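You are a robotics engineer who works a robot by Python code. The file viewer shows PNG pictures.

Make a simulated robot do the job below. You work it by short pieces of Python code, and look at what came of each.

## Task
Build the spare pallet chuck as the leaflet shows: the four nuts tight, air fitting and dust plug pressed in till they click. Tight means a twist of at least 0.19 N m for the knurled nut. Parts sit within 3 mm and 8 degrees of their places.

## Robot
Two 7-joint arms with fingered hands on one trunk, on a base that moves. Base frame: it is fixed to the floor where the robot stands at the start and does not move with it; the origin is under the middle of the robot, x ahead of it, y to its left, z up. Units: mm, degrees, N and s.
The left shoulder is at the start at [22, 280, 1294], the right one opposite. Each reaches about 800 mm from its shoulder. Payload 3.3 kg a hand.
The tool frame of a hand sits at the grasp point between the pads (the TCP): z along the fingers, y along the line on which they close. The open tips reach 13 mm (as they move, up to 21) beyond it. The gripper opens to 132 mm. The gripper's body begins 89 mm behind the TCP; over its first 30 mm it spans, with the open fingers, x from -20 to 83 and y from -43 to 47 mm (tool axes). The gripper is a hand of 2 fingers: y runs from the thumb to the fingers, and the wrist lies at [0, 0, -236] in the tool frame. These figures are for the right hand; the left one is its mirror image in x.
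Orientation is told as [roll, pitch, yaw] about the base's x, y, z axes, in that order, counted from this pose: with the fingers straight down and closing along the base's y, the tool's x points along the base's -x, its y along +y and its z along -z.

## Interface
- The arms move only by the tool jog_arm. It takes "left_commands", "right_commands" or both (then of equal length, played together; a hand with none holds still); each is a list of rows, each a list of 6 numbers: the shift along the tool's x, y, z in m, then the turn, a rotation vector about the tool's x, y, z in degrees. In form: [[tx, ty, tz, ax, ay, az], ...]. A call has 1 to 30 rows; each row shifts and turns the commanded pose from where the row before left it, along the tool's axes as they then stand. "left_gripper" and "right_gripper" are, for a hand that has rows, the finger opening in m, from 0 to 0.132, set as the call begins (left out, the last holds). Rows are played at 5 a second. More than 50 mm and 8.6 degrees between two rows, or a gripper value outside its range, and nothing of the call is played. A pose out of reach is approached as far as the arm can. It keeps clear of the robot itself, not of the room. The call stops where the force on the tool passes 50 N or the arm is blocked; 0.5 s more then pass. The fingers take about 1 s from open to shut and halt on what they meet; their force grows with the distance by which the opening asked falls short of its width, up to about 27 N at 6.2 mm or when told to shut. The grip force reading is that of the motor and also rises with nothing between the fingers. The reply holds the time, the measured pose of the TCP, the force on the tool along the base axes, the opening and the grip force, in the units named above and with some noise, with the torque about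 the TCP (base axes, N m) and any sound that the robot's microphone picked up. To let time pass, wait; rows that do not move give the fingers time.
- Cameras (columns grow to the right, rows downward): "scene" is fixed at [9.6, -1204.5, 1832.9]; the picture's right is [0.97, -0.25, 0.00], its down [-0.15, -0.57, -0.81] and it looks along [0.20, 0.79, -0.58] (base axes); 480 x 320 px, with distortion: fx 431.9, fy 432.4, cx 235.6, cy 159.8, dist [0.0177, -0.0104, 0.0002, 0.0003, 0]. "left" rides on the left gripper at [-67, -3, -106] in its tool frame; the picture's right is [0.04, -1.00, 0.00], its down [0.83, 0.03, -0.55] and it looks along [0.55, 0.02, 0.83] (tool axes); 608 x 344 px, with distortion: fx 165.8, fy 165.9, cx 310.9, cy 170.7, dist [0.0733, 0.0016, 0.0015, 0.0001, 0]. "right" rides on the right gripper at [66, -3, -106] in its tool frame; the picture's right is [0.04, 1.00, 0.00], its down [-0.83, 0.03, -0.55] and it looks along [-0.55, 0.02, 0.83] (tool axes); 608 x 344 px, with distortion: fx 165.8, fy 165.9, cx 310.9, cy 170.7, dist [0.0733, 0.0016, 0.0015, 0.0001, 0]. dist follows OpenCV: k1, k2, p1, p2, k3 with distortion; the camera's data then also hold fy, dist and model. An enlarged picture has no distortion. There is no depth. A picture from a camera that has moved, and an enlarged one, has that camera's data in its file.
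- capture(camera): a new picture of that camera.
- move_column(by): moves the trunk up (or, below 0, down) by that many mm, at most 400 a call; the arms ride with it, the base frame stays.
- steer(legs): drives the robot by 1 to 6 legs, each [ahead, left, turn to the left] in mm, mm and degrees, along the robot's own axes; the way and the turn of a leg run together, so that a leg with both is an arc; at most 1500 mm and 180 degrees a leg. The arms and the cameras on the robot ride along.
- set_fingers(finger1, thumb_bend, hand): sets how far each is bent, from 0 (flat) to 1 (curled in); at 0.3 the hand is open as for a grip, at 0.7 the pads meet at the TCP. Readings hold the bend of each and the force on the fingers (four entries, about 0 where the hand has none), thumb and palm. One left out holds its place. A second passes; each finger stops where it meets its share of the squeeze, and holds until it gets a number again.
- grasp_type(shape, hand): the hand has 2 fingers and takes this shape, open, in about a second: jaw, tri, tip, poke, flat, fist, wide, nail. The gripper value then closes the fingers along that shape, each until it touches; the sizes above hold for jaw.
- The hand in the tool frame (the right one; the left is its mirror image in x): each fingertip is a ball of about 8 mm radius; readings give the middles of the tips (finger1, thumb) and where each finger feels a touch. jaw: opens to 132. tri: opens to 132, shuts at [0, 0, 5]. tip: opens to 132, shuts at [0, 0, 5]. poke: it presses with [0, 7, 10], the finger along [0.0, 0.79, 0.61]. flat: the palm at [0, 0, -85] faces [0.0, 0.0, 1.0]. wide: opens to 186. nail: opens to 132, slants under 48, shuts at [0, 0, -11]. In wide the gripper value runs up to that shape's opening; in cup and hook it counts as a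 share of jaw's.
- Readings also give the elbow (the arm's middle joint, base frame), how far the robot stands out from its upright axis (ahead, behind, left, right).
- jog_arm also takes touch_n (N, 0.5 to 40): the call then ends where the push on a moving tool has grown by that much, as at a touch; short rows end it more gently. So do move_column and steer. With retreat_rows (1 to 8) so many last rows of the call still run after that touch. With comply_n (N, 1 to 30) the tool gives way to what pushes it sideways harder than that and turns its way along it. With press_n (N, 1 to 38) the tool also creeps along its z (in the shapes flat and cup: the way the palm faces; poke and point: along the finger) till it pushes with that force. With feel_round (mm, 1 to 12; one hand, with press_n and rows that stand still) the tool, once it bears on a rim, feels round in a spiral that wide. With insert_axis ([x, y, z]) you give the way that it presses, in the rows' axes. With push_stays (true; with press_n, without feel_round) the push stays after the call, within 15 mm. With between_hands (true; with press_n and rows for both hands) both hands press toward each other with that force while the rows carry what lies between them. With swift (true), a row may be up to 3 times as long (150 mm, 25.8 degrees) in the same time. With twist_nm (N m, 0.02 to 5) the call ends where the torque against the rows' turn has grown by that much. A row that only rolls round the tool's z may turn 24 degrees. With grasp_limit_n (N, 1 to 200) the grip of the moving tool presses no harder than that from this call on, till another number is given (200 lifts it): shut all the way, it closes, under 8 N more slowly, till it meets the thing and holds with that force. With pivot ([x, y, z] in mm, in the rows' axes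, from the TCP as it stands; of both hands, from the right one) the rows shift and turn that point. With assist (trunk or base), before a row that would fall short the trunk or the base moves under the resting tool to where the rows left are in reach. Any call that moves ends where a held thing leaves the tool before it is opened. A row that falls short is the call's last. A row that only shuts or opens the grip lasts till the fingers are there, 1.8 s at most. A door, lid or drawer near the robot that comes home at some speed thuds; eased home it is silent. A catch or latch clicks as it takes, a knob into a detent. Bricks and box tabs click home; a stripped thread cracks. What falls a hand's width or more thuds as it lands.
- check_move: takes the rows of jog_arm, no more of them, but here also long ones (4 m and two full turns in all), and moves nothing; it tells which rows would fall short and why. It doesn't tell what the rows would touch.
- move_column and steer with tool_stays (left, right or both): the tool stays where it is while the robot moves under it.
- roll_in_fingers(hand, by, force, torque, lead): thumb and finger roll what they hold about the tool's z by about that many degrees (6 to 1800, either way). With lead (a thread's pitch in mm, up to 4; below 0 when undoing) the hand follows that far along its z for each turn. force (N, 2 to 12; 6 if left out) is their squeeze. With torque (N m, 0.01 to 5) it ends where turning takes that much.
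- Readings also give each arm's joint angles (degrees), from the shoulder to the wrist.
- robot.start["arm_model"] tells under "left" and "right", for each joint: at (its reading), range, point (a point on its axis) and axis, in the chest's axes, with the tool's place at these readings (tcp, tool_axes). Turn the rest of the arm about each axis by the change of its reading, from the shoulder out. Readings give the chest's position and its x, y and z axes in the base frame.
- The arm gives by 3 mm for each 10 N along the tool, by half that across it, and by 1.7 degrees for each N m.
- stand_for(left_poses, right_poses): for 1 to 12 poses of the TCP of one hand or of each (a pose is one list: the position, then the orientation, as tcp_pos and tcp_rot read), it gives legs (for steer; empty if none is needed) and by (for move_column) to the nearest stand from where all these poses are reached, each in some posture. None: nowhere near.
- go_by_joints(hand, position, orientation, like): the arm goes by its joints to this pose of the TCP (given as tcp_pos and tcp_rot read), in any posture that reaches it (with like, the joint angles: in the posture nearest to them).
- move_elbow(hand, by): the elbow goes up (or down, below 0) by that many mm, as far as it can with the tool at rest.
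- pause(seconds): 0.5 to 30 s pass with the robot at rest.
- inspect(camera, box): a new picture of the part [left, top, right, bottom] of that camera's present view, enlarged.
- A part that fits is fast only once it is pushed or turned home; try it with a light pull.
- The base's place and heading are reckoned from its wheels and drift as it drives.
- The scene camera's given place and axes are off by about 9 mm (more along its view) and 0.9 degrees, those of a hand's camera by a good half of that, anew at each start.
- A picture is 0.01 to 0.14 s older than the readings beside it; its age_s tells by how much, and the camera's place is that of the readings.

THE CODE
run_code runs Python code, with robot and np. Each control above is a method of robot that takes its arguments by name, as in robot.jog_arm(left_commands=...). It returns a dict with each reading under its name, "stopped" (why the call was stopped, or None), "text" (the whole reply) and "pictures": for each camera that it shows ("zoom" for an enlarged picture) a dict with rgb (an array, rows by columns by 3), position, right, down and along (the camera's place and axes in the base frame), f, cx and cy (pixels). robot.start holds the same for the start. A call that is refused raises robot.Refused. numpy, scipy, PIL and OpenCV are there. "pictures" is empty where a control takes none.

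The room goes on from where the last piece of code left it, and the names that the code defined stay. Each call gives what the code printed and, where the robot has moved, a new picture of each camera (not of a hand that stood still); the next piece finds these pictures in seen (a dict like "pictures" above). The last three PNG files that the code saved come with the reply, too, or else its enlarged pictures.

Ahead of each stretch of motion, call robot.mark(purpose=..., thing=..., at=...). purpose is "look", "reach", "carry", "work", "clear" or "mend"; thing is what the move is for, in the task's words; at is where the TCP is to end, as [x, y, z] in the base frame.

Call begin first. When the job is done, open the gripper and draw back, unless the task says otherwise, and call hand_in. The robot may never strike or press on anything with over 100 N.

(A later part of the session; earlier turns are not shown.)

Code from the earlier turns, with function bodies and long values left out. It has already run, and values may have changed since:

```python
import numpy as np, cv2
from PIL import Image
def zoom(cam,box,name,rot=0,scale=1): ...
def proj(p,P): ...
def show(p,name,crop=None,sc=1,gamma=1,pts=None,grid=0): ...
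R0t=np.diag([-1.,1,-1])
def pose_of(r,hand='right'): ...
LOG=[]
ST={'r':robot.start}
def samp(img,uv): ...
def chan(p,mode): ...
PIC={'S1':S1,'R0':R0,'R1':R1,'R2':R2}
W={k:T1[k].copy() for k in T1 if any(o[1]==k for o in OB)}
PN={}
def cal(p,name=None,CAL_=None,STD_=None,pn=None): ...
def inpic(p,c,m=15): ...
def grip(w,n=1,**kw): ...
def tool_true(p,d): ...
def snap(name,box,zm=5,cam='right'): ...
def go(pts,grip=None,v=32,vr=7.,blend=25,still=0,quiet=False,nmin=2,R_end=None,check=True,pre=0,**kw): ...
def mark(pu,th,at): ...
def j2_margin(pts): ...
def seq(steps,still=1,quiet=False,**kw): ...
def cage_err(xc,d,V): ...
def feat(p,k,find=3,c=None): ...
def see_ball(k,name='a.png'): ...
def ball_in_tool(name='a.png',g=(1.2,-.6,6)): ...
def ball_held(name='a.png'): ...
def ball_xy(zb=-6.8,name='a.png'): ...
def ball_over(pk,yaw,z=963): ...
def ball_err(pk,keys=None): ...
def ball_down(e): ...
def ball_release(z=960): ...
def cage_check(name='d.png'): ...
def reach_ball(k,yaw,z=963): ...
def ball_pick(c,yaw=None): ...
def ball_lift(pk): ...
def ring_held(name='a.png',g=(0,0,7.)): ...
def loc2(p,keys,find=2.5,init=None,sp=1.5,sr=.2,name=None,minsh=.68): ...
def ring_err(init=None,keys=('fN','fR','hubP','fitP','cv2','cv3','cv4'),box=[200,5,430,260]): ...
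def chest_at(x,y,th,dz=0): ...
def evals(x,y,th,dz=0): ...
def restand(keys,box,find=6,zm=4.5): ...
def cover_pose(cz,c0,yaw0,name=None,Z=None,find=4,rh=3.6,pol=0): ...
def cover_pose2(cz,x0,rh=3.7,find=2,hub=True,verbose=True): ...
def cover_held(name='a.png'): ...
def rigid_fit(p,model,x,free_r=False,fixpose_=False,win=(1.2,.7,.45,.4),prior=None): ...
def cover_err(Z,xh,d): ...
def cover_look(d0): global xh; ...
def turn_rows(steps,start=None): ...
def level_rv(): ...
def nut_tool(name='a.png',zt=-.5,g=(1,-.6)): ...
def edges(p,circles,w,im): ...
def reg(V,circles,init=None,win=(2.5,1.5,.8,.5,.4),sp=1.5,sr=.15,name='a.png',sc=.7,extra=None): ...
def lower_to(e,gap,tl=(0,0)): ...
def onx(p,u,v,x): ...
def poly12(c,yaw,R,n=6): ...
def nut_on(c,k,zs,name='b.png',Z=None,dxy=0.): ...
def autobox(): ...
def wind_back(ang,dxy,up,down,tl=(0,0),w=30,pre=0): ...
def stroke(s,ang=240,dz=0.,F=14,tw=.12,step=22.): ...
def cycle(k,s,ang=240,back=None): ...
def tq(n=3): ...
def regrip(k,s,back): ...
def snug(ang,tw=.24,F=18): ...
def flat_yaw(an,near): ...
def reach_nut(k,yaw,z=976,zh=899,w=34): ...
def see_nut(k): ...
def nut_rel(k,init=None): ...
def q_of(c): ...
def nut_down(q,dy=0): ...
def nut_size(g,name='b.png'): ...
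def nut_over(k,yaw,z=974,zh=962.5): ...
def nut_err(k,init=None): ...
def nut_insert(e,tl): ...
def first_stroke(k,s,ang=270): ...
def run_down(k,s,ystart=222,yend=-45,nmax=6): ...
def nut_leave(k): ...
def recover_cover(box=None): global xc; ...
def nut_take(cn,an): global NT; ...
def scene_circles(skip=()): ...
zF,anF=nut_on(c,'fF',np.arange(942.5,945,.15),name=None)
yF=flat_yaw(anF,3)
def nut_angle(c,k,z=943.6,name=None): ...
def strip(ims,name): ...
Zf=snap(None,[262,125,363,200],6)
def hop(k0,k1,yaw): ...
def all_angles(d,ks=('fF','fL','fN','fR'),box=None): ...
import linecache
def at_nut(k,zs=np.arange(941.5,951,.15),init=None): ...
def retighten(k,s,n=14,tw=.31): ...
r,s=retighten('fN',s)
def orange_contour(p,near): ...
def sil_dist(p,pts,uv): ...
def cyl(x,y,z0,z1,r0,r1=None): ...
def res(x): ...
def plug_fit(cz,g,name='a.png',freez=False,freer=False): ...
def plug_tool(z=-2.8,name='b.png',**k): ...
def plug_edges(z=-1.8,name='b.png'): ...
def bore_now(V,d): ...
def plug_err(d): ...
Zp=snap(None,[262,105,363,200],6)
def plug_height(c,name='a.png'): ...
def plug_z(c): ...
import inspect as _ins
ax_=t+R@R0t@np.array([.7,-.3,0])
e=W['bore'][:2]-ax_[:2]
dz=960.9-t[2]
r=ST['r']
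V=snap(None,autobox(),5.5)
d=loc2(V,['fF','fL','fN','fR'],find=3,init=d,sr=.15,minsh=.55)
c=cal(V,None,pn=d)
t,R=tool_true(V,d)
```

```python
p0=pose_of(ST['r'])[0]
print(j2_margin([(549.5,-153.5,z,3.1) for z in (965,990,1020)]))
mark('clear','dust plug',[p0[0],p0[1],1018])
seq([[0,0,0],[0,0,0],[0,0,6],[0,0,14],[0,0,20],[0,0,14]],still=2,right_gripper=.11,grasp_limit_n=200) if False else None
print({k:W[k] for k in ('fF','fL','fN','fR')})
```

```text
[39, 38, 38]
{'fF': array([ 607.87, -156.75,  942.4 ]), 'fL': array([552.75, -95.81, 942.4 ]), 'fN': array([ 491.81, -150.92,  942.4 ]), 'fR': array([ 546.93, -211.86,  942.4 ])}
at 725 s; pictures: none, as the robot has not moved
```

```python
seq([[0,0,0],[0,0,0],[0,0,4],[0,0,9],[0,0,12]],still=0,right_gripper=.043)
seq([[0,0,13],[0,0,12],[0,0,7]],still=2,right_gripper=.132,grasp_limit_n=200)
V=snap(None,autobox(),6); d=loc2(V,['fF','fL','fN','fR'],find=3,init=d,sr=.15,minsh=.55); c=cal(V,None,pn=d); t,R=tool_true(V,d); plug_z(c)
print('true tcp',t)
strip([nut_angle(c,k)[1] for k in ('fF','fL','fN','fR')],'c.png')
show(c,'a.png',sc=1,gamma=.7)
zoom('scene',[275,160,345,215],'b.png',scale=2)
```

```text
t 726.8 stop: None | pos [549.3, -154.4, 988.6] rot [0.1, 0.0, 3.1] F [-0.1, -0.2, -0.2] T [0.01, -0.03, -0.02] w 41.9 gf 0.1 tips [[0.8, 29.1, 6.4], [0.0, -30.3, 4.6]] q [110.6, 56.7, -117.7, 118.9, -75.4, 4.3, 90.1]
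   >> right joints allow a turn about the tool's z of: [80.0, -260.0] | stops so far: 1, the hardest at 74 N
t 727.9 stop: None | pos [549.2, -153.5, 1022.0] rot [0.1, 0.0, 3.1] F [-0.2, 0.4, 0.1] T [0.0, -0.03, -0.02] w 131.9 gf 0.1 tips [[-0.6, 73.7, 5.7], [1.0, -74.3, 5.1]] q [119.9, 55.8, -121.1, 120.7, -76.4, 10.3, 91.7]
   >> right joints allow a turn about the tool's z of: [80.0, -260.0] | stops so far: 1, the hardest at 74 N
loc [-1.01 -2.26  1.22 -0.01 -0.1   0.48] {'fF': [-0.03, -0.05], 'fL': [0.01, -0.0], 'fN': [0.0, 0.12], 'fR': [0.01, -0.07]}
plug rim z 955.45 side offset 0.16 1.0
true tcp [ 548.53 -152.88 1019.72]
fF corner yaw 15.24 shift [-0.25 -0.07] R 12.43 score 4.35
fL corner yaw 7.16 shift [-0.11 -0.06] R 12.38 score 4.78
fN corner yaw 13.26 shift [-0.04  0.11] R 12.46 score 5.17
fR corner yaw 8.89 shift [-0.05 -0.03] R 12.38 score 4.41
at 728 s; pictures: scene, right, c.png, a.png, b.png
```

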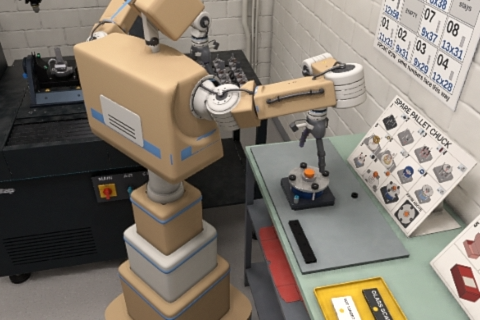

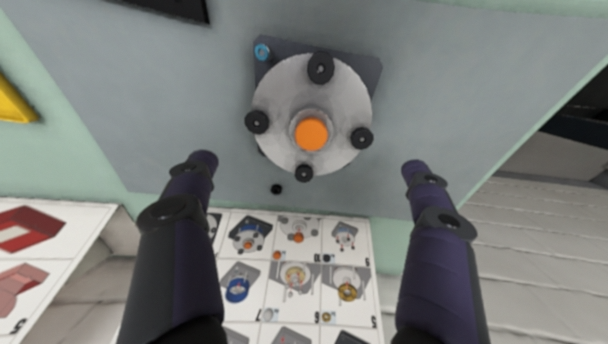

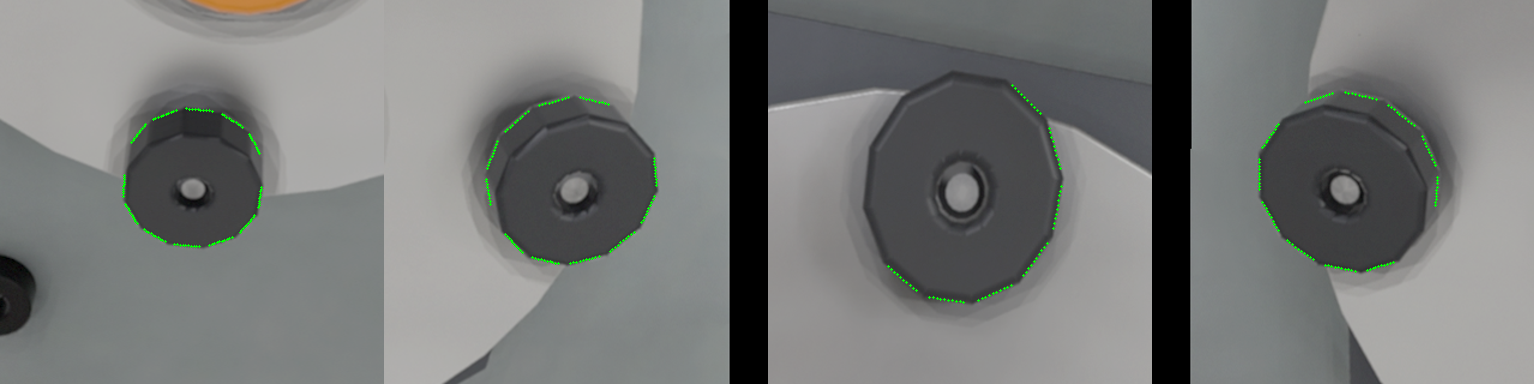

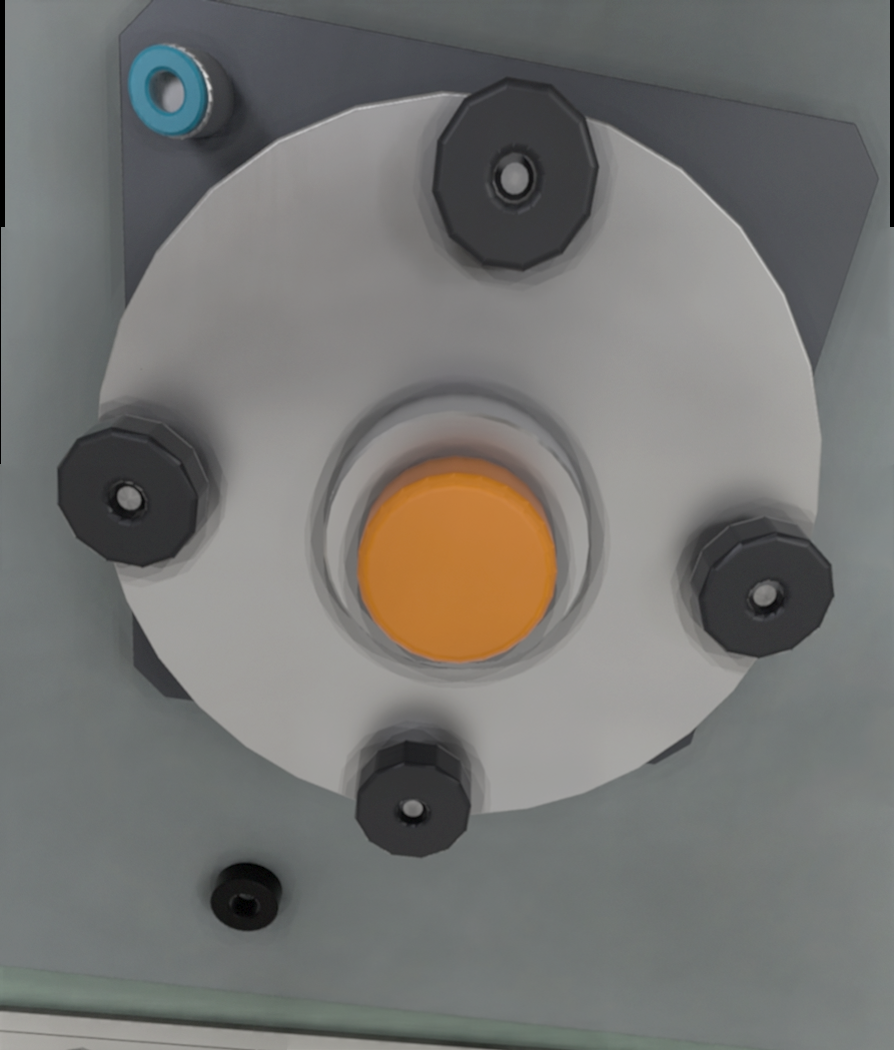

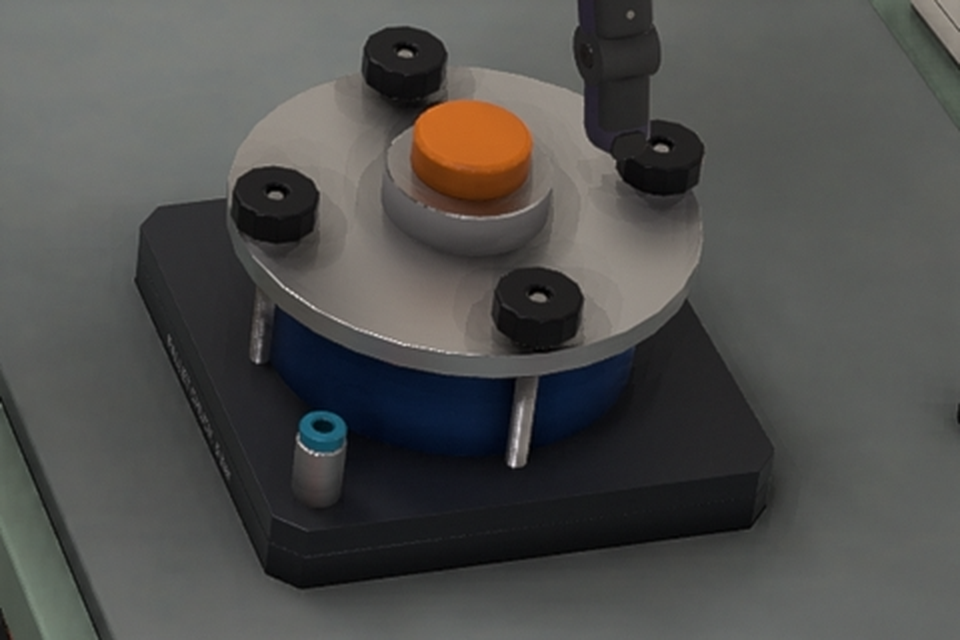

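```python
print([k for k in PIC][-25:])
res={k:[] for k in ('fF','fL','fN','fR')}
for i in range(3):
    V=snap(None,autobox(),6); d=loc2(V,['fF','fL','fN','fR'],find=3,init=d,sr=.15,minsh=.55); c=cal(V,None,pn=d)
    for k in res: res[k].append(round(nut_angle(c,k)[0],1))
print(res)
uv=proj(c,np.r_[W['fF'][:2],941])[0]
show(c,'a.png',crop=[uv[0]-90,uv[1]-90,uv[0]+90,uv[1]+90],sc=5,gamma=.5)
```

```text
['S1', 'R0', 'R1', 'R2', 'R3', 'R4', 'R5', 'R6', 'R7', 'R8', 'R9', 'R10', 'R11']
loc [-1.05 -2.27  1.24 -0.01 -0.11  0.47] {'fF': [-0.03, -0.05], 'fL': [-0.0, 0.0], 'fN': [0.01, 0.13], 'fR': [0.01, -0.07]}
fF corner yaw 15.27 shift [-0.22 -0.07] R 12.4 score 4.27
fL corner yaw 7.18 shift [-0.11 -0.06] R 12.38 score 4.87
fN corner yaw 13.91 shift [-0.04  0.12] R 12.46 score 5.13
fR corner yaw 8.88 shift [-0.08 -0.03] R 12.38 score 4.44
loc [-1.05 -2.27  1.23 -0.01 -0.11  0.46] {'fF': [-0.03, -0.05], 'fL': [-0.0, 0.0], 'fN': [0.01, 0.13], 'fR': [0.01, -0.07]}
fF corner yaw 15.26 shift [-0.21 -0.08] R 12.4 score 4.33
fL corner yaw 7.17 shift [-0.11 -0.06] R 12.38 score 4.75
fN corner yaw 13.26 shift [-0.04  0.1 ] R 12.47 score 5.17
fR corner yaw 8.69 shift [-0.08 -0.04] R 12.38 score 4.51
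loc [-1.05 -2.26  1.23 -0.01 -0.11  0.46] {'fF': [-0.02, -0.05], 'fL': [-0.0, 0.0], 'fN': [0.01, 0.13], 'fR': [0.01, -0.07]}
fF corner yaw 15.27 shift [-0.21 -0.07] R 12.4 score 4.44
fL corner yaw 7.15 shift [-0.1  -0.06] R 12.39 score 4.88
fN corner yaw 13.92 shift [-0.04  0.12] R 12.46 score 5.28
fR corner yaw 8.88 shift [-0.08 -0.03] R 12.38 score 4.47
{'fF': [np.float64(15.3), np.float64(15.3), np.float64(15.3)], 'fL': [np.float64(7.2), np.float64(7.2), np.float64(7.1)], 'fN': [np.float64(13.9), np.float64(13.3), np.float64(13.9)], 'fR': [np.float64(8.9), np.float64(8.7), np.float64(8.9)]}
at 728 s; pictures: t.png, a.png
```

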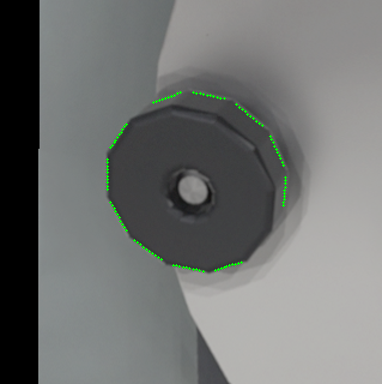

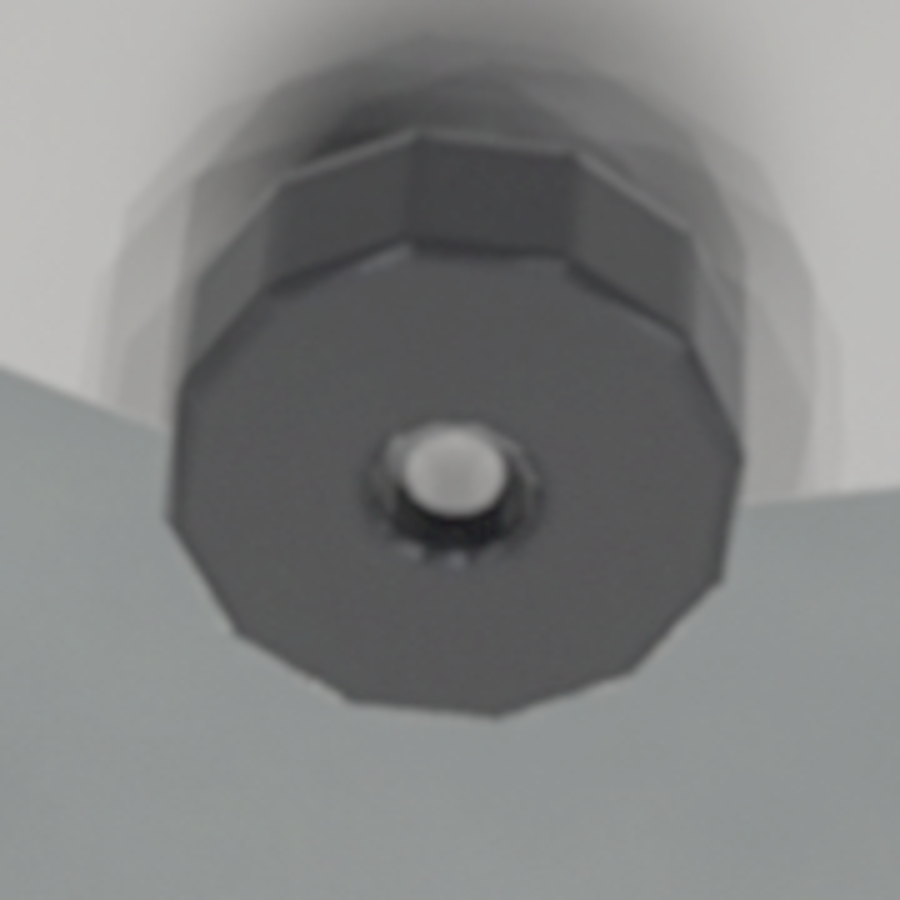

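```python
x0,y0=int(uv[0]-90),int(uv[1]-90)
pts=np.array([(744,458),(722,580),(632,672),(497,717),(350,699),(237,633),(168,515)],float)/5+[x0,y0]-.4
def bp(c,uv,z):
    v=c['along']+c['right']*(uv[0]-c['cx'])/c['f']+c['down']*(uv[1]-c['cy'])/c['f'];return c['position']+v*(z-c['position'][2])/v[2]
Pq=np.array([bp(c,q,943.6) for q in pts]);cz=Pq[:,0]+1j*Pq[:,1]
for sg in (1,-1):
    A=np.c_[np.ones(7),np.exp(1j*sg*np.radians(30)*np.arange(7))];so=np.linalg.lstsq(A,cz,rcond=None)[0];print(sg,so[0],abs(so[1]),np.degrees(np.angle(so[1]))%30,np.abs(A@so-cz).round(2))
print(W['fF'])
def walk(o,path,dep=0):
    if isinstance(o,dict):
        if 'rgb' in o and 'position' in o:
            print(path,o['rgb'].shape,np.round(o['position'],0),round(float(o['f'])),np.round(o['tcp'][0],1) if 'tcp' in o else None,o.get('stand'));return
        if dep<2:
            for k,v in list(o.items()): walk(v,path+'.'+str(k),dep+1)
    elif isinstance(o,(list,tuple)) and dep<2 and len(o)<30:
        for i,v in enumerate(o): walk(v,path+f'[{i}]',dep+1)
for k,v in list(globals().items()):
    if not k.startswith('__') and k not in('PIC',): walk(v,k)
```

```text
1 (617.8707499813299-154.298224174502j) 7.313536831813282 13.62177829011793 [11.54  4.31  6.93  9.14  6.88  4.17 11.69]
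-1 (607.7258436801554-156.73147923286484j) 12.25440634421809 13.407525865277961 [0.05 0.03 0.06 0.04 0.15 0.29 0.11]
[ 607.87 -156.75  942.4 ]
seen.scene (320, 480, 3) [   10. -1204.  1833.] 432 None None
seen.right (344, 608, 3) [ 483. -160. 1125.] 166 None None
seen.left (344, 608, 3) [ 328.  300. 1220.] 166 None None
S0 (860, 989, 3) [   10. -1204.  1833.] 2598 None None
R0 (684, 1445, 3) [ 272. -301. 1297.] 1013 [ 338.3 -298.9 1191.9] 0
L0 (440, 2385, 3) [ 412.  -16. 1220.] 1053 None None
sc (320, 480, 3) [   10. -1204.  1833.] 432 None None
lf (344, 608, 3) [ 412.  -16. 1220.] 166 None None
rt (344, 608, 3) [ 273. -301. 1297.] 166 None None
zl (346, 608, 3) [ 412.  -16. 1220.] 502 None None
zr (346, 608, 3) [ 273. -301. 1297.] 339 None None
H (751, 480, 3) [   10. -1204.  1833.] 2593 None None
F (624, 1072, 3) [ 273. -301. 1297.] 517 None None
cams[0] (860, 989, 3) [   10. -1204.  1833.] 2598 None None
cams[1] (684, 1445, 3) [ 272. -301. 1297.] 1013 [ 338.3 -298.9 1191.9] 0
cams[2] (440, 2385, 3) [ 412.  -16. 1220.] 1053 None None
s.V (750, 862, 3) [ 427. -160. 1052.] 837 [ 491.8 -151.2  946.7] 6
its[0][0] (1255, 1143, 3) [ 506. -198. 1081.] 846 [ 550.7 -156.8  982.9] 4
its[1][0] (1255, 1143, 3) [ 506. -198. 1081.] 846 [ 550.7 -156.8  982.9] 4
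its[2][0] (1255, 1143, 3) [ 506. -198. 1081.] 846 [ 550.7 -156.8  982.9] 4
its[3][0] (1255, 1143, 3) [ 506. -198. 1081.] 846 [ 550.7 -156.8  982.9] 4
its[4][0] (1255, 1143, 3) [ 506. -198. 1081.] 846 [ 550.7 -156.8  982.9] 4
its[5][0] (1255, 1143, 3) [ 506. -198. 1081.] 846 [ 550.7 -156.8  982.9] 4
its[6][0] (1255, 1143, 3) [ 506. -198. 1081.] 846 [ 550.7 -156.8  982.9] 4
S1 (860, 989, 3) [   10. -1204.  1833.] 2598 None 1
R2 (924, 1889, 3) [ 539. -182. 1141.] 847 [ 605.1 -179.8 1035.8] 1
S2 (602, 486, 3) [   10. -1204.  1833.] 2598 None None
R3 (813, 2000, 3) [ 637. -209. 1044.] 610 [ 702.9 -207.3  938.4] 1
S3 (452, 480, 3) [   10. -1204.  1833.] 2604 [ 702.9 -207.3  938.4] 1
cr (813, 2000, 3) [ 639. -209. 1037.] 610 [ 702.9 -207.3  938.4] 1
cs (478, 717, 3) [   21. -1198.  1828.] 650 [ 546.9 -155.2  984.9] 4
Z3 (344, 608, 3) [ 637. -209. 1044.] 1005 [ 702.9 -207.3  938.4] 1
TIPOBS[0][0] (344, 608, 3) [ 637. -209. 1044.] 1005 [ 702.9 -207.3  938.4] 1
TIPOBS[1][0] (344, 608, 3) [ 637. -209. 1044.] 1005 [ 702.9 -207.3  938.4] 1
TIPOBS[2][0] (452, 480, 3) [   10. -1204.  1833.] 2604 [ 702.9 -207.3  938.4] 1
TIPOBS[3][0] (452, 480, 3) [   10. -1204.  1833.] 2604 [ 702.9 -207.3  938.4] 1
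Z (602, 691, 3) [ 643. -121. 1010.] 1006 [ 709.  -115.6  904.9] 6
Zs (320, 480, 3) [   10. -1204.  1833.] 2596 [ 545.2 -181.1  911.7] 4
c (1050, 894, 3) [ 485. -159. 1118.] 1010 [ 549.2 -153.5 1022. ] 6
R4 (892, 1321, 3) [ 436. -255. 1023.] 752 [ 484.6 -210.   917.8] 1
c4 (892, 1321, 3) [ 439. -255. 1016.] 752 [ 484.6 -210.   917.8] 1
V (1050, 894, 3) [ 483. -159. 1127.] 1010 [ 549.2 -153.5 1022. ] 6
pp (344, 608, 3) [ 637. -209. 1044.] 1005 [ 702.9 -207.3  938.4] 1
Sx (860, 989, 3) [   10. -1204.  1833.] 2598 [ 525.8 -247.8  885.2] 1
cv_ (835, 1308, 3) [ 454. -181. 1075.] 1002 [ 515.  -172.1  976.2] 2
R6 (1086, 2140, 3) [ 452. -121. 1079.] 771 [ 516.3 -135.6  973.1] 2
c3 (813, 2000, 3) [ 639. -209. 1038.] 610 [ 702.9 -207.3  938.4] 1
cs1 (860, 989, 3) [   20. -1198.  1828.] 2598 None 1
c0 (684, 1445, 3) [ 278. -298. 1291.] 1013 [ 338.3 -298.9 1191.9] 0
S (478, 717, 3) [   10. -1204.  1833.] 650 [ 546.9 -155.2  984.9] 4
Zflat (1041, 1188, 3) [615.   2. 990.] 840 [663.2  46.6 884.3] 5
c7 (1255, 1143, 3) [ 502. -197. 1083.] 846 [ 546.9 -155.2  984.9] 4
ct (1120, 1750, 3) [-64.  -2.  99.] 845 [0. 0. 0.] 5
Zf (452, 608, 3) [ 555. -119. 1053.] 1005 [ 607.7 -159.5  947.6] 6
views[0][1] (1255, 1143, 3) [ 502. -197. 1083.] 846 [ 546.9 -155.2  984.9] 4
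views[1][1] (1252, 1484, 3) [ 505. -200. 1071.] 923 [ 549.9 -154.6  973.1] 5
views[2][1] (1031, 1469, 3) [ 630. -221. 1078.] 843 [ 609.  -159.1  979. ] 5
Zp (572, 608, 3) [ 483. -159. 1082.] 1005 [ 549.2 -153.9  976.2] 6
at 728 s; pictures: none, as the robot has not moved
```

```python
def edge_dirs(c,k,a0,z=943.6,sh=(0,0),verbose=True):
    im=chan(c,'lin');ce=np.r_[W[k][:2]+sh,z];out=[]
    for i in range(12):
        an=np.radians(a0+15+30*i);n=np.array([np.cos(an),np.sin(an),0]);tg=np.array([-n[1],n[0],0]);m=ce+n*11.9
        vd=m-c['position'];s_=vd@n/np.linalg.norm(vd)
        if abs(s_)<.04: continue
        if s_<0: m=m-[0,0,8.]
        us=np.linspace(-2.3,2.3,15);rs=np.linspace(-1.2,1.2,49);E=[];G=[]
        uvm=proj(c,m)[0];h_,w_=im.shape[:2]
        if not(25<uvm[0]<w_-25 and 25<uvm[1]<h_-25): continue
        for u in us:
            pr=samp(im,proj(c,m+tg*u+rs[:,None]*n));g=np.gradient(pr);j=np.argmax(g);lo,hi=max(0,j-5),min(len(g),j+6);w=np.maximum(g[lo:hi],0)**2
            E.append((rs[lo:hi]*w).sum()/max(w.sum(),1e-9));G.append(g[j])
        co=np.polyfit(us,E,1);rms=np.std(E-np.polyval(co,us))
        out.append((i,s_>0,a0-np.degrees(np.arctan(co[0])),co[1],rms,np.median(G)))
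    o=np.array(out,float);ok=o[:,4]<.04
    if verbose: print(o.round(2))
    print(k,'edge-direction angle: mean',o[ok,2].mean().round(2),'median',np.median(o[ok,2]).round(2),'n',ok.sum());return o
np.set_printoptions(suppress=True,linewidth=150)
edge_dirs(c,'fF',13.5,sh=(-.15,0))
for k,a in (('fL',7),('fN',13.5),('fR',8)): edge_dirs(c,k,a,verbose=False)
print('older picture from above N')
co=cal(s['V'],None,pn=s['d'])
for k,a in (('fF',13),('fL',7),('fN',13.5),('fR',8)):
    try:
        if inpic(co,W[k]): edge_dirs(co,k,a,verbose=(k=='fF'))
    except Exception as e: print(k,e)
show(Zp,'a.png',sc=1.3,gamma=.6);show(Zf,'b.png',sc=1.3,gamma=.6);show(s['V'],'c.png',sc=1,gamma=.6)
```

```text
[[ 0.    1.   14.44  0.01  0.04  3.59]
 [ 1.    1.   13.83 -0.07  0.03  4.32]
 [ 2.    1.   11.86 -0.    0.03  4.54]
 [ 3.    0.   25.91  0.55  0.46  2.04]
 [ 4.    0.   13.23  0.11  0.01  1.61]
 [ 5.    0.   12.81  0.19  0.03  1.11]
 [ 6.    0.   12.02  0.12  0.01  1.08]
 [ 7.    0.    9.73  0.26  0.03  2.06]
 [ 9.    1.   15.2   0.04  0.02  4.51]
 [10.    1.   14.9   0.08  0.03  3.8 ]
 [11.    1.   14.21  0.08  0.03  3.44]]
fF edge-direction angle: mean 13.22 median 13.53 n 10
fL edge-direction angle: mean 8.12 median 8.48 n 10
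fN edge-direction angle: mean 13.05 median 13.0 n 6
fR edge-direction angle: mean 8.82 median 8.55 n 9
older picture from above N
[[ 3.    0.   14.79  0.54  0.03  2.99]
 [ 4.    0.   17.71  0.82  0.08  1.12]
 [ 5.    0.   18.07  0.76  0.13  0.75]
 [ 6.    0.   13.14  0.58  0.08  1.27]
 [ 7.    0.   12.95  0.17  0.03  3.65]]
fF edge-direction angle: mean 13.87 median 13.87 n 2
fL edge-direction angle: mean 5.86 median 5.86 n 2
fN edge-direction angle: mean 12.22 median 13.05 n 6
fR edge-direction angle: mean 6.89 median 6.89 n 1
at 728 s; pictures: a.png, b.png, c.png
```

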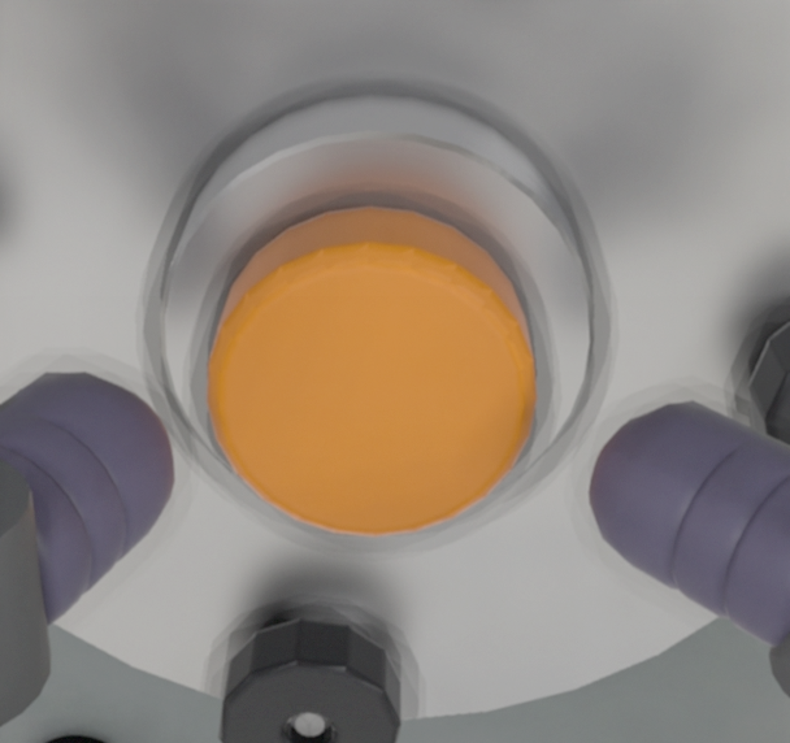

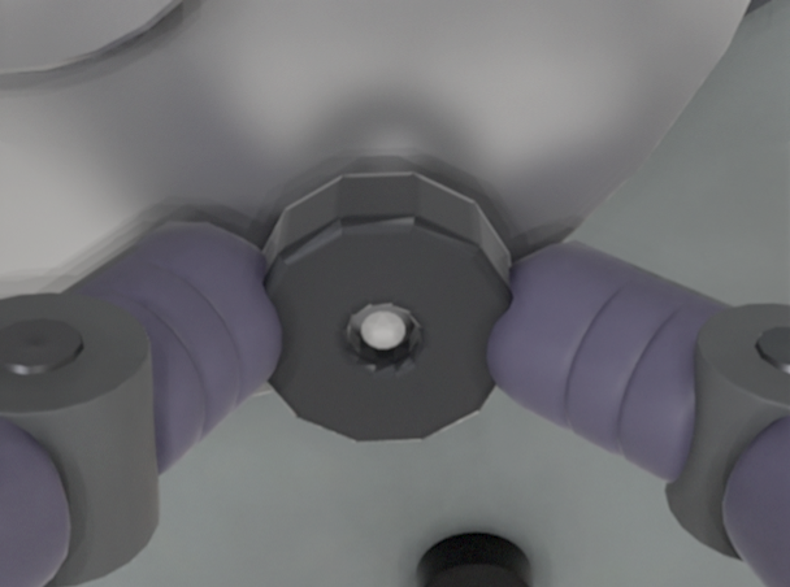

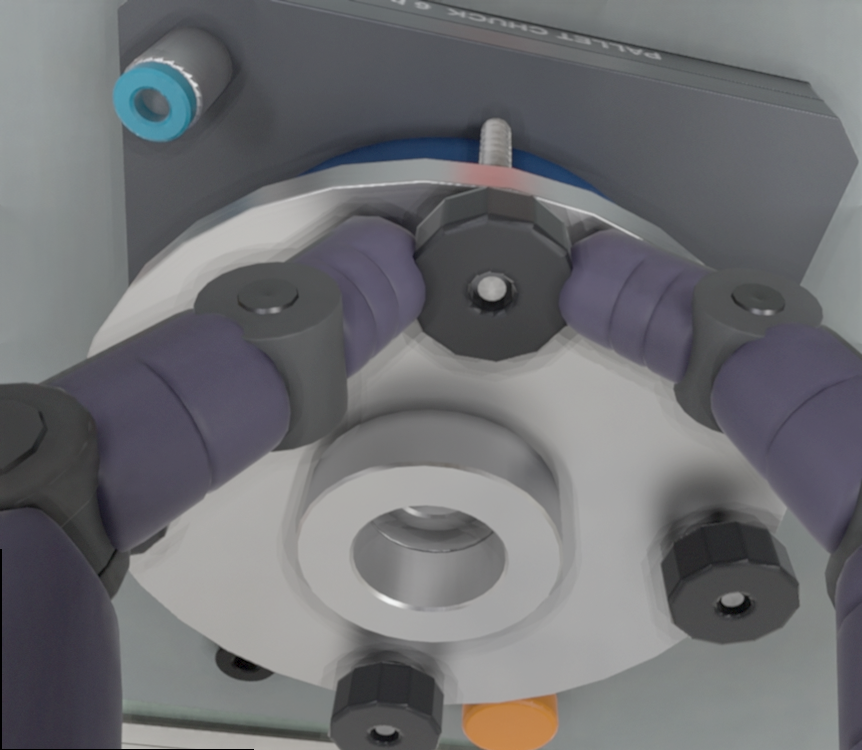

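```python
for r in LOG:
    if 'right_tcp_pos' not in r or r.get('t',0)<480: continue
    p=np.array(r['right_tcp_pos'])
    k=min(('fF','fL','fN','fR'),key=lambda k:np.linalg.norm(W[k][:2]-p[:2]))
    if np.linalg.norm(W[k][:2]-p[:2])<8 and p[2]<960:
        tx=r['text'];ex=[l for l in tx.split('\n') if ('roll' in l or 'stopped' in l or 'heard' in l)]
        print(r['t'],k,p,'yaw',r['right_tcp_rot'][2],'Tz',r['right_ft_torque'][2],'w',r['right_gripper_width'],'gf',r['right_gripper_force'],' | '.join(e[:150] for e in ex))
```

```text
485.3 fN [ 490.9 -151.1  948.8] yaw -131.8 Tz 0.01 w 29.0 gf 0.1 
489.4 fN [ 491.2 -150.7  947. ] yaw -45.7 Tz 0.0 w 19.4 gf 13.1 
494.1 fN [ 491.3 -152.3  947.9] yaw -130.5 Tz -0.01 w 30.6 gf 0.1 
499.3 fN [ 492.6 -151.5  946.3] yaw 16.1 Tz 0.13 w 20.0 gf 15.0 stopped in row 22 (right hand): the torque grew by the amount asked; the commanded pose is now the measured one
501.3 fN [ 492.2 -151.8  946.1] yaw 6.7 Tz 0.26 w 20.5 gf 21.6 
517.7 fL [552.2 -95.4 950.6] yaw -138.0 Tz -0.03 w 20.2 gf 8.2 stopped in row 13 (right hand): the force on the tool changed by as much as was asked; the commanded pose now lies on the row's line, as far along as 
521.4 fL [552.  -96.5 949.6] yaw -47.9 Tz 0.04 w 19.3 gf 9.7 
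526.1 fL [552.1 -96.3 950. ] yaw -139.7 Tz 0.01 w 29.1 gf 0.1 
529.9 fL [551.7 -96.6 949.1] yaw -45.6 Tz 0.02 w 19.8 gf 13.0 
534.5 fL [552.9 -96.4 950.3] yaw -136.4 Tz 0.0 w 29.6 gf 0.1 
538.2 fL [550.6 -96.  948.6] yaw -45.8 Tz 0.03 w 17.2 gf 13.3 
542.7 fL [552.5 -95.7 949.6] yaw -136.0 Tz 0.0 w 29.8 gf 0.1 
546.5 fL [552.6 -95.3 948.4] yaw -45.7 Tz 0.09 w 18.2 gf 12.9 
551.0 fL [552.6 -94.4 947.3] yaw -135.9 Tz 0.02 w 28.4 gf 0.1 
555.6 fL [552.4 -96.4 947. ] yaw -45.2 Tz -0.01 w 18.5 gf 13.0 
560.2 fL [551.9 -94.8 948.1] yaw -136.6 Tz -0.02 w 28.2 gf 0.1 
565.4 fL [552.7 -96.1 946.8] yaw -12.5 Tz 0.14 w 11.3 gf 15.1 stopped in row 23 (right hand): the torque grew by the amount asked; the commanded pose is now the measured one
567.3 fL [552.5 -96.3 946.6] yaw -20.2 Tz 0.32 w 11.4 gf 20.3 
584.9 fR [ 546.2 -215.8  959.3] yaw -137.7 Tz 0.0 w 20.9 gf 7.8 
586.0 fR [ 544.1 -211.8  959.3] yaw -137.7 Tz 0.02 w 20.9 gf 8.6 
589.5 fR [ 546.1 -212.   949.4] yaw -137.7 Tz -0.02 w 20.4 gf 7.4 stopped in row 15 (right hand): the force on the tool changed by as much as was asked; the commanded pose now lies on the row's line, as far along as 
593.0 fR [ 545.  -213.3  949. ] yaw -47.8 Tz 0.03 w 19.5 gf 9.3 
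597.5 fR [ 545.6 -211.   949.3] yaw -146.9 Tz 0.0 w 30.3 gf 0.1 
601.1 fR [ 545.9 -211.3  949.2] yaw -45.3 Tz 0.05 w 18.5 gf 12.8 
605.5 fR [ 546.5 -213.1  950. ] yaw -149.0 Tz 0.0 w 29.3 gf 0.1 
609.1 fR [ 546.7 -214.2  947.1] yaw -45.9 Tz 0.01 w 18.3 gf 12.7 
613.8 fR [ 547.4 -212.4  949.1] yaw -137.4 Tz -0.05 w 29.0 gf 0.1 
617.8 fR [ 546.5 -213.   947.6] yaw -45.7 Tz 0.03 w 18.5 gf 12.7 
622.3 fR [ 546.3 -212.8  947.9] yaw -135.4 Tz 0.04 w 28.6 gf 0.0 
626.0 fR [ 546.2 -213.7  947. ] yaw -46.2 Tz 0.02 w 19.5 gf 12.8 
630.5 fR [ 546.3 -212.2  947.8] yaw -137.6 Tz -0.01 w 29.5 gf 0.1 
636.7 fR [ 546.4 -212.8  947.2] yaw -36.9 Tz 0.14 w 19.3 gf 15.2 stopped in row 25 (right hand): the torque grew by the amount asked; the commanded pose is now the measured one
639.0 fR [ 544.8 -211.5  947.4] yaw -46.0 Tz 0.11 w 19.0 gf 20.8 
642.2 fR [ 545.9 -212.8  946.6] yaw -34.4 Tz 0.01 w 26.6 gf 0.2 
642.5 fR [ 545.9 -212.7  946.7] yaw -34.4 Tz 0.0 w 26.6 gf 0.2 
646.8 fR [ 545.9 -212.9  946.3] yaw -45.8 Tz 0.28 w 18.1 gf 18.8 stopped in row 12 (right hand): the torque grew by the amount asked; the commanded pose is now the measured one
652.1 fF [ 604.5 -157.9  956. ] yaw 5.1 Tz 0.0 w 27.8 gf 0.0 
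653.3 fF [ 606.5 -158.2  946.4] yaw 5.1 Tz -0.01 w 27.8 gf 0.1 
659.3 fF [ 607.5 -159.3  947.6] yaw -26.2 Tz 0.21 w 17.8 gf 19.0 
661.5 fF [ 607.2 -159.3  947.7] yaw -33.4 Tz 0.25 w 17.9 gf 20.6 
663.3 fF [ 607.6 -159.5  947.6] yaw -39.1 Tz 0.33 w 18.3 gf 21.3 
668.6 fN [ 489.8 -153.7  958.2] yaw 28.2 Tz 0.02 w 27.5 gf 0.0 
669.7 fN [ 490.7 -150.7  946.5] yaw 28.0 Tz 0.0 w 27.5 gf 0.1 
676.1 fN [ 491.9 -151.2  946.7] yaw 5.8 Tz 0.31 w 19.2 gf 18.9 stopped in row 17 (right hand): the torque grew by the amount asked; the commanded pose is now the measured one
at 728 s; pictures: none, as the robot has not moved
```

```python
for r in LOG:
    if 'right_tcp_pos' not in r or not(380<r.get('t',0)<486): continue
    p=np.array(r['right_tcp_pos'])
    k=min(('fF','fL','fN','fR'),key=lambda k:np.linalg.norm(W[k][:2]-p[:2]))
    if np.linalg.norm(W[k][:2]-p[:2])<8 and p[2]<960:
        tx=r['text'];ex=[l for l in tx.split('\n') if ('roll' in l or 'stopped' in l or 'heard' in l)]
        print(r['t'],k,p,'yaw',r['right_tcp_rot'][2],'Tz',r['right_ft_torque'][2],'w',r['right_gripper_width'],'gf',r['right_gripper_force'],' | '.join(e[:110] for e in ex))
print()
for r in LOG:
    if 'right_tcp_pos' in r and r.get('t',0)>676:
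        print(r['t'],r['right_tcp_pos'],r['right_tcp_rot'][2],r['right_contact_force'],r['right_gripper_width'],r.get('heard'),[l for l in r['text'].split('\n') if 'heard' in l])
```

```text
387.0 fF [ 608.4 -159.1  946.1] yaw -108.2 Tz -0.04 w 28.4 gf 0.0 fingers rolled: 470.0
390.9 fF [ 605.9 -155.3  949.5] yaw -169.7 Tz -0.01 w 30.1 gf 0.0 
394.4 fF [ 606.9 -157.1  948.1] yaw -49.9 Tz -0.03 w 18.3 gf 14.1 
398.7 fF [ 609.3 -157.6  950.5] yaw -170.9 Tz 0.03 w 28.1 gf 0.0 
402.0 fF [ 606.  -158.1  946.9] yaw -51.0 Tz -0.01 w 18.2 gf 14.0 
406.4 fF [ 606.6 -156.5  948.8] yaw -166.7 Tz 0.01 w 29.3 gf 0.0 
410.6 fF [ 606.8 -157.7  947.1] yaw -46.6 Tz 0.02 w 18.7 gf 13.7 
414.9 fF [ 607.7 -156.8  946.2] yaw 180.0 Tz 0.02 w 28.5 gf 0.0 
419.0 fF [ 606.2 -157.8  946.6] yaw -60.5 Tz 0.07 w 18.2 gf 13.7 
424.9 fF [ 606.1 -157.9  947.6] yaw -176.9 Tz 0.02 w 28.8 gf 0.0 
429.0 fF [ 608.1 -157.   947.1] yaw 62.3 Tz 0.12 w 19.6 gf 15.2 stopped in row 15 (right hand): the torque grew by the amount asked; the commanded pose is now the measured on
430.5 fF [ 607.9 -156.8  947.2] yaw 54.2 Tz 0.28 w 19.7 gf 17.9 
432.2 fF [ 608.  -156.9  947.2] yaw 51.4 Tz 0.27 w 19.2 gf 18.0 
447.8 fN [ 489.2 -149.6  950.4] yaw -137.9 Tz 0.0 w 21.5 gf 8.1 stopped in row 12 (right hand): the force on the tool changed by as much as was asked; the commanded pose now 
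451.4 fN [ 490.5 -152.6  949.9] yaw -48.0 Tz 0.01 w 19.8 gf 10.3 
456.0 fN [ 490.  -152.6  950.1] yaw -133.3 Tz -0.01 w 30.4 gf 0.0 
459.7 fN [ 491.7 -151.1  949.2] yaw -45.6 Tz 0.04 w 18.0 gf 12.7 
465.1 fN [ 492.1 -150.5  950.6] yaw -130.1 Tz -0.01 w 29.0 gf 0.1 
469.0 fN [ 490.3 -150.4  948.7] yaw -45.5 Tz 0.07 w 19.1 gf 12.8 
473.6 fN [ 490.5 -150.8  950.7] yaw -131.6 Tz -0.02 w 28.6 gf 0.1 
477.4 fN [ 491.7 -152.   947.6] yaw -45.6 Tz 0.04 w 17.7 gf 12.9 
485.3 fN [ 490.9 -151.1  948.8] yaw -131.8 Tz 0.01 w 29.0 gf 0.1 

676.1 [491.9, -151.2, 946.7] 5.8 [1.9, -0.9, -1.2] 19.2 None []
678.9 [492.2, -150.1, 963.8] 5.3 [0.4, -0.2, -0.8] 28.6 None []
682.6 [709.0, -115.6, 904.9] 2.9 [-0.3, -1.0, -0.1] 44.5 None []
684.3 [710.3, -113.6, 882.3] 2.9 [0.8, -0.3, -0.2] 44.5 None []
684.8 [710.5, -112.8, 882.3] 2.9 [-0.1, 0.2, 0.4] 44.5 None []
686.2 [710.5, -112.8, 882.3] 2.9 [0.2, -0.7, -1.0] 30.1 None []
690.2 [548.0, -155.9, 970.2] 2.9 [-0.1, -0.7, 0.8] 29.4 None []
691.5 [548.7, -154.2, 970.5] 2.9 [-0.5, 0.1, 0.1] 29.4 None []
694.4 [548.6, -154.5, 960.4] 2.9 [-0.2, 0.7, 0.1] 24.9 None []
696.5 [549.2, -153.9, 976.2] 3.1 [-0.4, 0.2, -0.9] 39.5 None []
698.8 [549.2, -153.9, 975.9] 3.1 [0.1, 0.2, 0.3] 0.0 None []
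702.4 [551.8, -152.1, 972.0] 3.1 [0.8, 1.6, 3.4] 0.0 snap ['heard: snap']
703.4 [548.2, -154.9, 974.5] 3.1 [1.1, 0.9, 0.0] 41.7 None []
704.7 [549.9, -152.8, 960.2] 3.1 [-0.8, -0.8, 0.0] 42.1 None []
706.0 [548.1, -156.6, 960.5] 3.1 [-0.1, -2.2, 5.3] 24.5 pop ['heard: pop']
707.6 [548.9, -154.5, 962.7] 3.1 [0.2, -1.7, -0.7] 23.2 None []
708.7 [549.0, -154.2, 971.2] 3.1 [-0.1, -0.2, 0.7] 23.1 None []
709.6 [550.0, -155.0, 969.3] 3.1 [-0.3, 0.9, -0.3] 23.1 None []
711.6 [549.2, -155.3, 961.2] 3.1 [0.1, -0.2, -0.7] 23.1 None []
713.6 [548.8, -155.1, 977.0] 3.1 [0.4, 0.5, 0.4] 40.4 None []
715.8 [548.7, -155.2, 977.0] 3.1 [0.5, 0.2, 1.1] 0.0 None []
720.0 [549.6, -155.4, 971.3] 3.1 [0.3, 0.9, 2.9] 0.0 snap ['heard: snap']
720.9 [546.9, -155.9, 973.1] 3.1 [0.2, 0.5, 0.0] 41.2 None []
722.1 [549.1, -153.7, 962.5] 3.1 [-0.3, 0.7, -0.2] 41.1 None []
723.5 [549.1, -153.6, 962.7] 3.1 [-0.2, 0.1, -0.2] 29.3 None []
724.7 [551.5, -153.2, 963.7] 3.1 [-1.4, -0.1, -3.1] 28.5 None []
726.8 [549.3, -154.4, 988.6] 3.1 [-0.1, -0.2, -0.2] 41.9 None []
727.9 [549.2, -153.5, 1022.0] 3.1 [-0.2, 0.4, 0.1] 131.9 None []
at 728 s; pictures: none, as the robot has not moved
```

```python
ks=list(globals().keys());i=ks.index('snug');print(ks[i-5:])
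for n in ('nut_angle','all_angles','hop','retighten','tq','snug','at_nut'):
    print(n,globals()[n].__code__.co_filename,globals()[n].__code__.co_firstlineno)
for n in ('nut_angle','all_angles','hop','retighten'):
    src,_=_ins.findsource(globals()[n]);print('-----',n);print(''.join(l for l in src if not l.startswith(('    ','def '))))
```

```text
['wind_back', 'stroke', 'cycle', 'tq', 'regrip', 'snug', 'AXT', 'am', 'AN', 'flat_yaw', 'y2', 'see_nut', 'cn', 'nut_rel', 'q_of', 'nut_size', 'NSIL', 'HEADH', 'xs', 'nut_insert', 'first_stroke', 'run_down', 'ZS', 'nut_leave', 'recover_cover', 'nut_take', '_sc', 'y4', 'y0', 'mg', 'old', 'io', 'contextlib', 'buf', 'zF', 'anF', 'yF', 'nut_angle', 'strip', 'ims', 'dxy', 'Zf', 'glob', 'fs', 'hop', 'all_angles', 'linecache', 'retighten', 'kp', 'orange_contour', 'sil_dist', 'TH', 'UU', 'cyl', 'views', 'cu', 'xp', 'uv', 'PR', 'PH', 'plug_fit', 'plug_tool', 'xt', 'PT_', 'PLEN', 'plug_edges', 'pn', 'bore_now', 'cs_', 'plug_err', 'Zp', 'plug_height', 'plug_z', 'zp', '_ins', 'ax_', 'p0', 'Pq', 'sg', 'A', 'so', 'walk', 'edge_dirs', 'co', 'tx', 'ex']
nut_angle code186 1
all_angles code191 10
hop code191 1
retighten code192 9
tq code156 2
snug code158 1
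at_nut code192 2
----- nut_angle
V=snap(None,[180,0,470,200],6);c=cal(V,None,pn=s['d']);ims=[nut_angle(c,k)[1] for k in ('fF','fL','fR')]
ims.append(nut_angle(cal(PIC['R11'],None,pn=PN['R11']),'fF')[1]);strip(ims,'a.png')
zoom('scene',[285,160,335,200],'b.png',scale=2)
----- all_angles
s=hop('fF','fN',28.5)
V=all_angles(s['d'])
----- hop
s=hop('fF','fN',28.5)
V=all_angles(s['d'])
----- retighten
import linecache
s=at_nut('fN',zs=ZS)
r,s=retighten('fN',s)
at 728 s; pictures: none, as the robot has not moved
```

```python
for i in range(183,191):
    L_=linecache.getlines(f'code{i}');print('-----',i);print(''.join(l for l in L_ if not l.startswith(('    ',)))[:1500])
c11=cal(PIC['R11'],None,pn=PN['R11']);a11,im11=nut_angle(c11,'fF');edge_dirs(c11,'fF',a11,verbose=False);print(zF,anF,yF)
```

```text
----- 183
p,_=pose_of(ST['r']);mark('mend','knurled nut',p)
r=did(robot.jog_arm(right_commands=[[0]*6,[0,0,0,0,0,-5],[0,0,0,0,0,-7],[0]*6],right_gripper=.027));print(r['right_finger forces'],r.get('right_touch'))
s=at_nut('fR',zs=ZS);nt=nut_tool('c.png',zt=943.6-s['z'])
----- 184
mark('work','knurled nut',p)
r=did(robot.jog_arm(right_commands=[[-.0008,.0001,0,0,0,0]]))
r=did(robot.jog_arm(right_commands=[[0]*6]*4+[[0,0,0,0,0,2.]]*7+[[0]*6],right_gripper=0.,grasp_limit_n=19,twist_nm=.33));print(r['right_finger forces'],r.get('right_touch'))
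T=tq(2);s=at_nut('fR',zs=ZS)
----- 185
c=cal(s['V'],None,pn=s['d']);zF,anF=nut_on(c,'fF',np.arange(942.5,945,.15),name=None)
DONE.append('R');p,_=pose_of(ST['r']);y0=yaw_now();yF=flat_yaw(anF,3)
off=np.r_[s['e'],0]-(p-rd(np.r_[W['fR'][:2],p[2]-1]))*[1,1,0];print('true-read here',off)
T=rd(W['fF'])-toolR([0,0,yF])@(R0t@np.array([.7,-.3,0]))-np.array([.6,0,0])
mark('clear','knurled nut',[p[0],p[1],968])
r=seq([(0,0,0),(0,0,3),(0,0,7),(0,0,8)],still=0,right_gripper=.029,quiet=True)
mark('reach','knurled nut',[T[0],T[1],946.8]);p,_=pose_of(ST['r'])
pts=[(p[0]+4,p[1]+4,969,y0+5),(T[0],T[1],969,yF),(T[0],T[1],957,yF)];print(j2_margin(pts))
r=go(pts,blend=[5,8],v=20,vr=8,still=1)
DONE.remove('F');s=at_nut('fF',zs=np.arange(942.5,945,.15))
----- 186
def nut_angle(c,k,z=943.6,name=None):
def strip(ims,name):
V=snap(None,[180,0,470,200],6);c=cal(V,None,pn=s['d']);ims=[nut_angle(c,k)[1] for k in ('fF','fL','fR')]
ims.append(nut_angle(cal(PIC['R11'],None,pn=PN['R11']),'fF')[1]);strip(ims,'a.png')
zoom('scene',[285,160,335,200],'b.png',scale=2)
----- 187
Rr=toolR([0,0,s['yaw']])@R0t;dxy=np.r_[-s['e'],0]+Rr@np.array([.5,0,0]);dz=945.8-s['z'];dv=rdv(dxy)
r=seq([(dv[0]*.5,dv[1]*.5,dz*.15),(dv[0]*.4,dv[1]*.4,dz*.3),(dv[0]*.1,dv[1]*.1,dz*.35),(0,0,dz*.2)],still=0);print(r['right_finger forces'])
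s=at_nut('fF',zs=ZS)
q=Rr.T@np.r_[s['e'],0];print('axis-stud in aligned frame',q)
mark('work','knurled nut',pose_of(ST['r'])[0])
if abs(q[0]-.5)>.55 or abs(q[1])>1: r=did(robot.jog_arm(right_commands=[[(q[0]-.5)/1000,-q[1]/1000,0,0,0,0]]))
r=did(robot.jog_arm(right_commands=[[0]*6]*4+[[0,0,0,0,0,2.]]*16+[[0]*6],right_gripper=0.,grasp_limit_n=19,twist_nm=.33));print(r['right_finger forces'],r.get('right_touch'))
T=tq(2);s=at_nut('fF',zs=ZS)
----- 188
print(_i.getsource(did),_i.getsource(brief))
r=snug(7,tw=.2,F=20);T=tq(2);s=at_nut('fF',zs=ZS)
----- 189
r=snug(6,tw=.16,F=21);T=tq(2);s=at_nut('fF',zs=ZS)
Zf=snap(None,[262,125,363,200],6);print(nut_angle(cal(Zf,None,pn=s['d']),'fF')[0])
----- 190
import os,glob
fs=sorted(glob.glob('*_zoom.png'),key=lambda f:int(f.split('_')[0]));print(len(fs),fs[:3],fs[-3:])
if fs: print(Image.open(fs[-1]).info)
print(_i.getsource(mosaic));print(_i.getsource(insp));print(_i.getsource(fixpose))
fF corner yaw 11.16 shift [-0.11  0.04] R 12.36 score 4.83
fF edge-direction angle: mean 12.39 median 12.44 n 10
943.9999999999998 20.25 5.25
at 728 s; pictures: t.png
```

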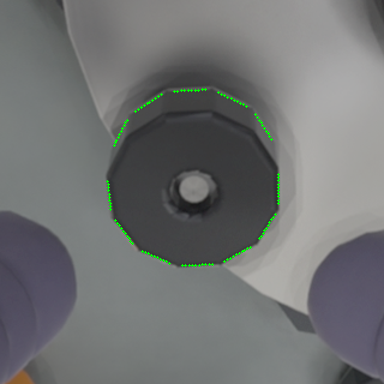

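```python
p0=pose_of(ST['r'])[0];pts=[(p0[0]-25,p0[1],1085,3.1)];print(j2_margin(pts))
mark('clear','pallet chuck',pts[0])
go(pts,v=22,still=2)
V=snap(None,autobox(),6); d=loc2(V,['fF','fL','fN','fR'],find=3,init=d,sr=.15,minsh=.55); c=cal(V,None,pn=d); plug_z(c)
for k,a in (('fF',13),('fL',7),('fN',13.5),('fR',8)):
    an=nut_angle(c,k)[0];edge_dirs(c,k,an,verbose=False)
show(c,'c.png',sc=1,gamma=.7)
now=robot.capture(camera='scene')['pictures']['scene']['rgb'];st=robot.start['pictures']['scene']['rgb']
Image.fromarray(np.hstack([st,now])).resize((1920,640),Image.LANCZOS).save('a.png')
zoom('scene',[275,160,345,215],'b.png',scale=2)
```

```text
[34]
t 729.5 stop: None | pos [524.0, -154.1, 1083.9] rot [0.1, 0.0, 3.1] F [0.6, 0.1, -0.4] T [0.03, 0.02, 0.02] w 131.9 gf 0.1 tips [[-0.6, 73.7, 5.7], [1.0, -74.3, 5.1]] q [135.7, 54.0, -124.7, 127.5, -77.7, 21.7, 98.0]
   >> right joints allow a turn about the tool's z of: [70.0, -270.0] | stops so far: 1, the hardest at 74 N
loc [-0.56 -0.73  0.46  0.03 -0.07  0.49] {'fF': [-0.16, -0.12], 'fL': [0.04, 0.06], 'fN': [0.0, 0.1], 'fR': [0.05, -0.06]}
plug rim z 955.82 side offset 0.17 1.0
fF corner yaw 13.42 shift [-0.2  -0.04] R 12.39 score 3.87
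fF edge-direction angle: mean 13.39 median 13.85 n 6
fL corner yaw 7.93 shift [-0.05 -0.06] R 12.34 score 4.09
fL edge-direction angle: mean 8.34 median 8.62 n 9
fN corner yaw 13.58 shift [0.26 0.16] R 12.21 score 4.58
fN edge-direction angle: mean 13.71 median 13.38 n 9
fR corner yaw 8.78 shift [-0.04  0.01] R 12.38 score 3.95
fR edge-direction angle: mean 9.13 median 8.71 n 5
at 730 s; pictures: scene, right, c.png, a.png, b.png
```

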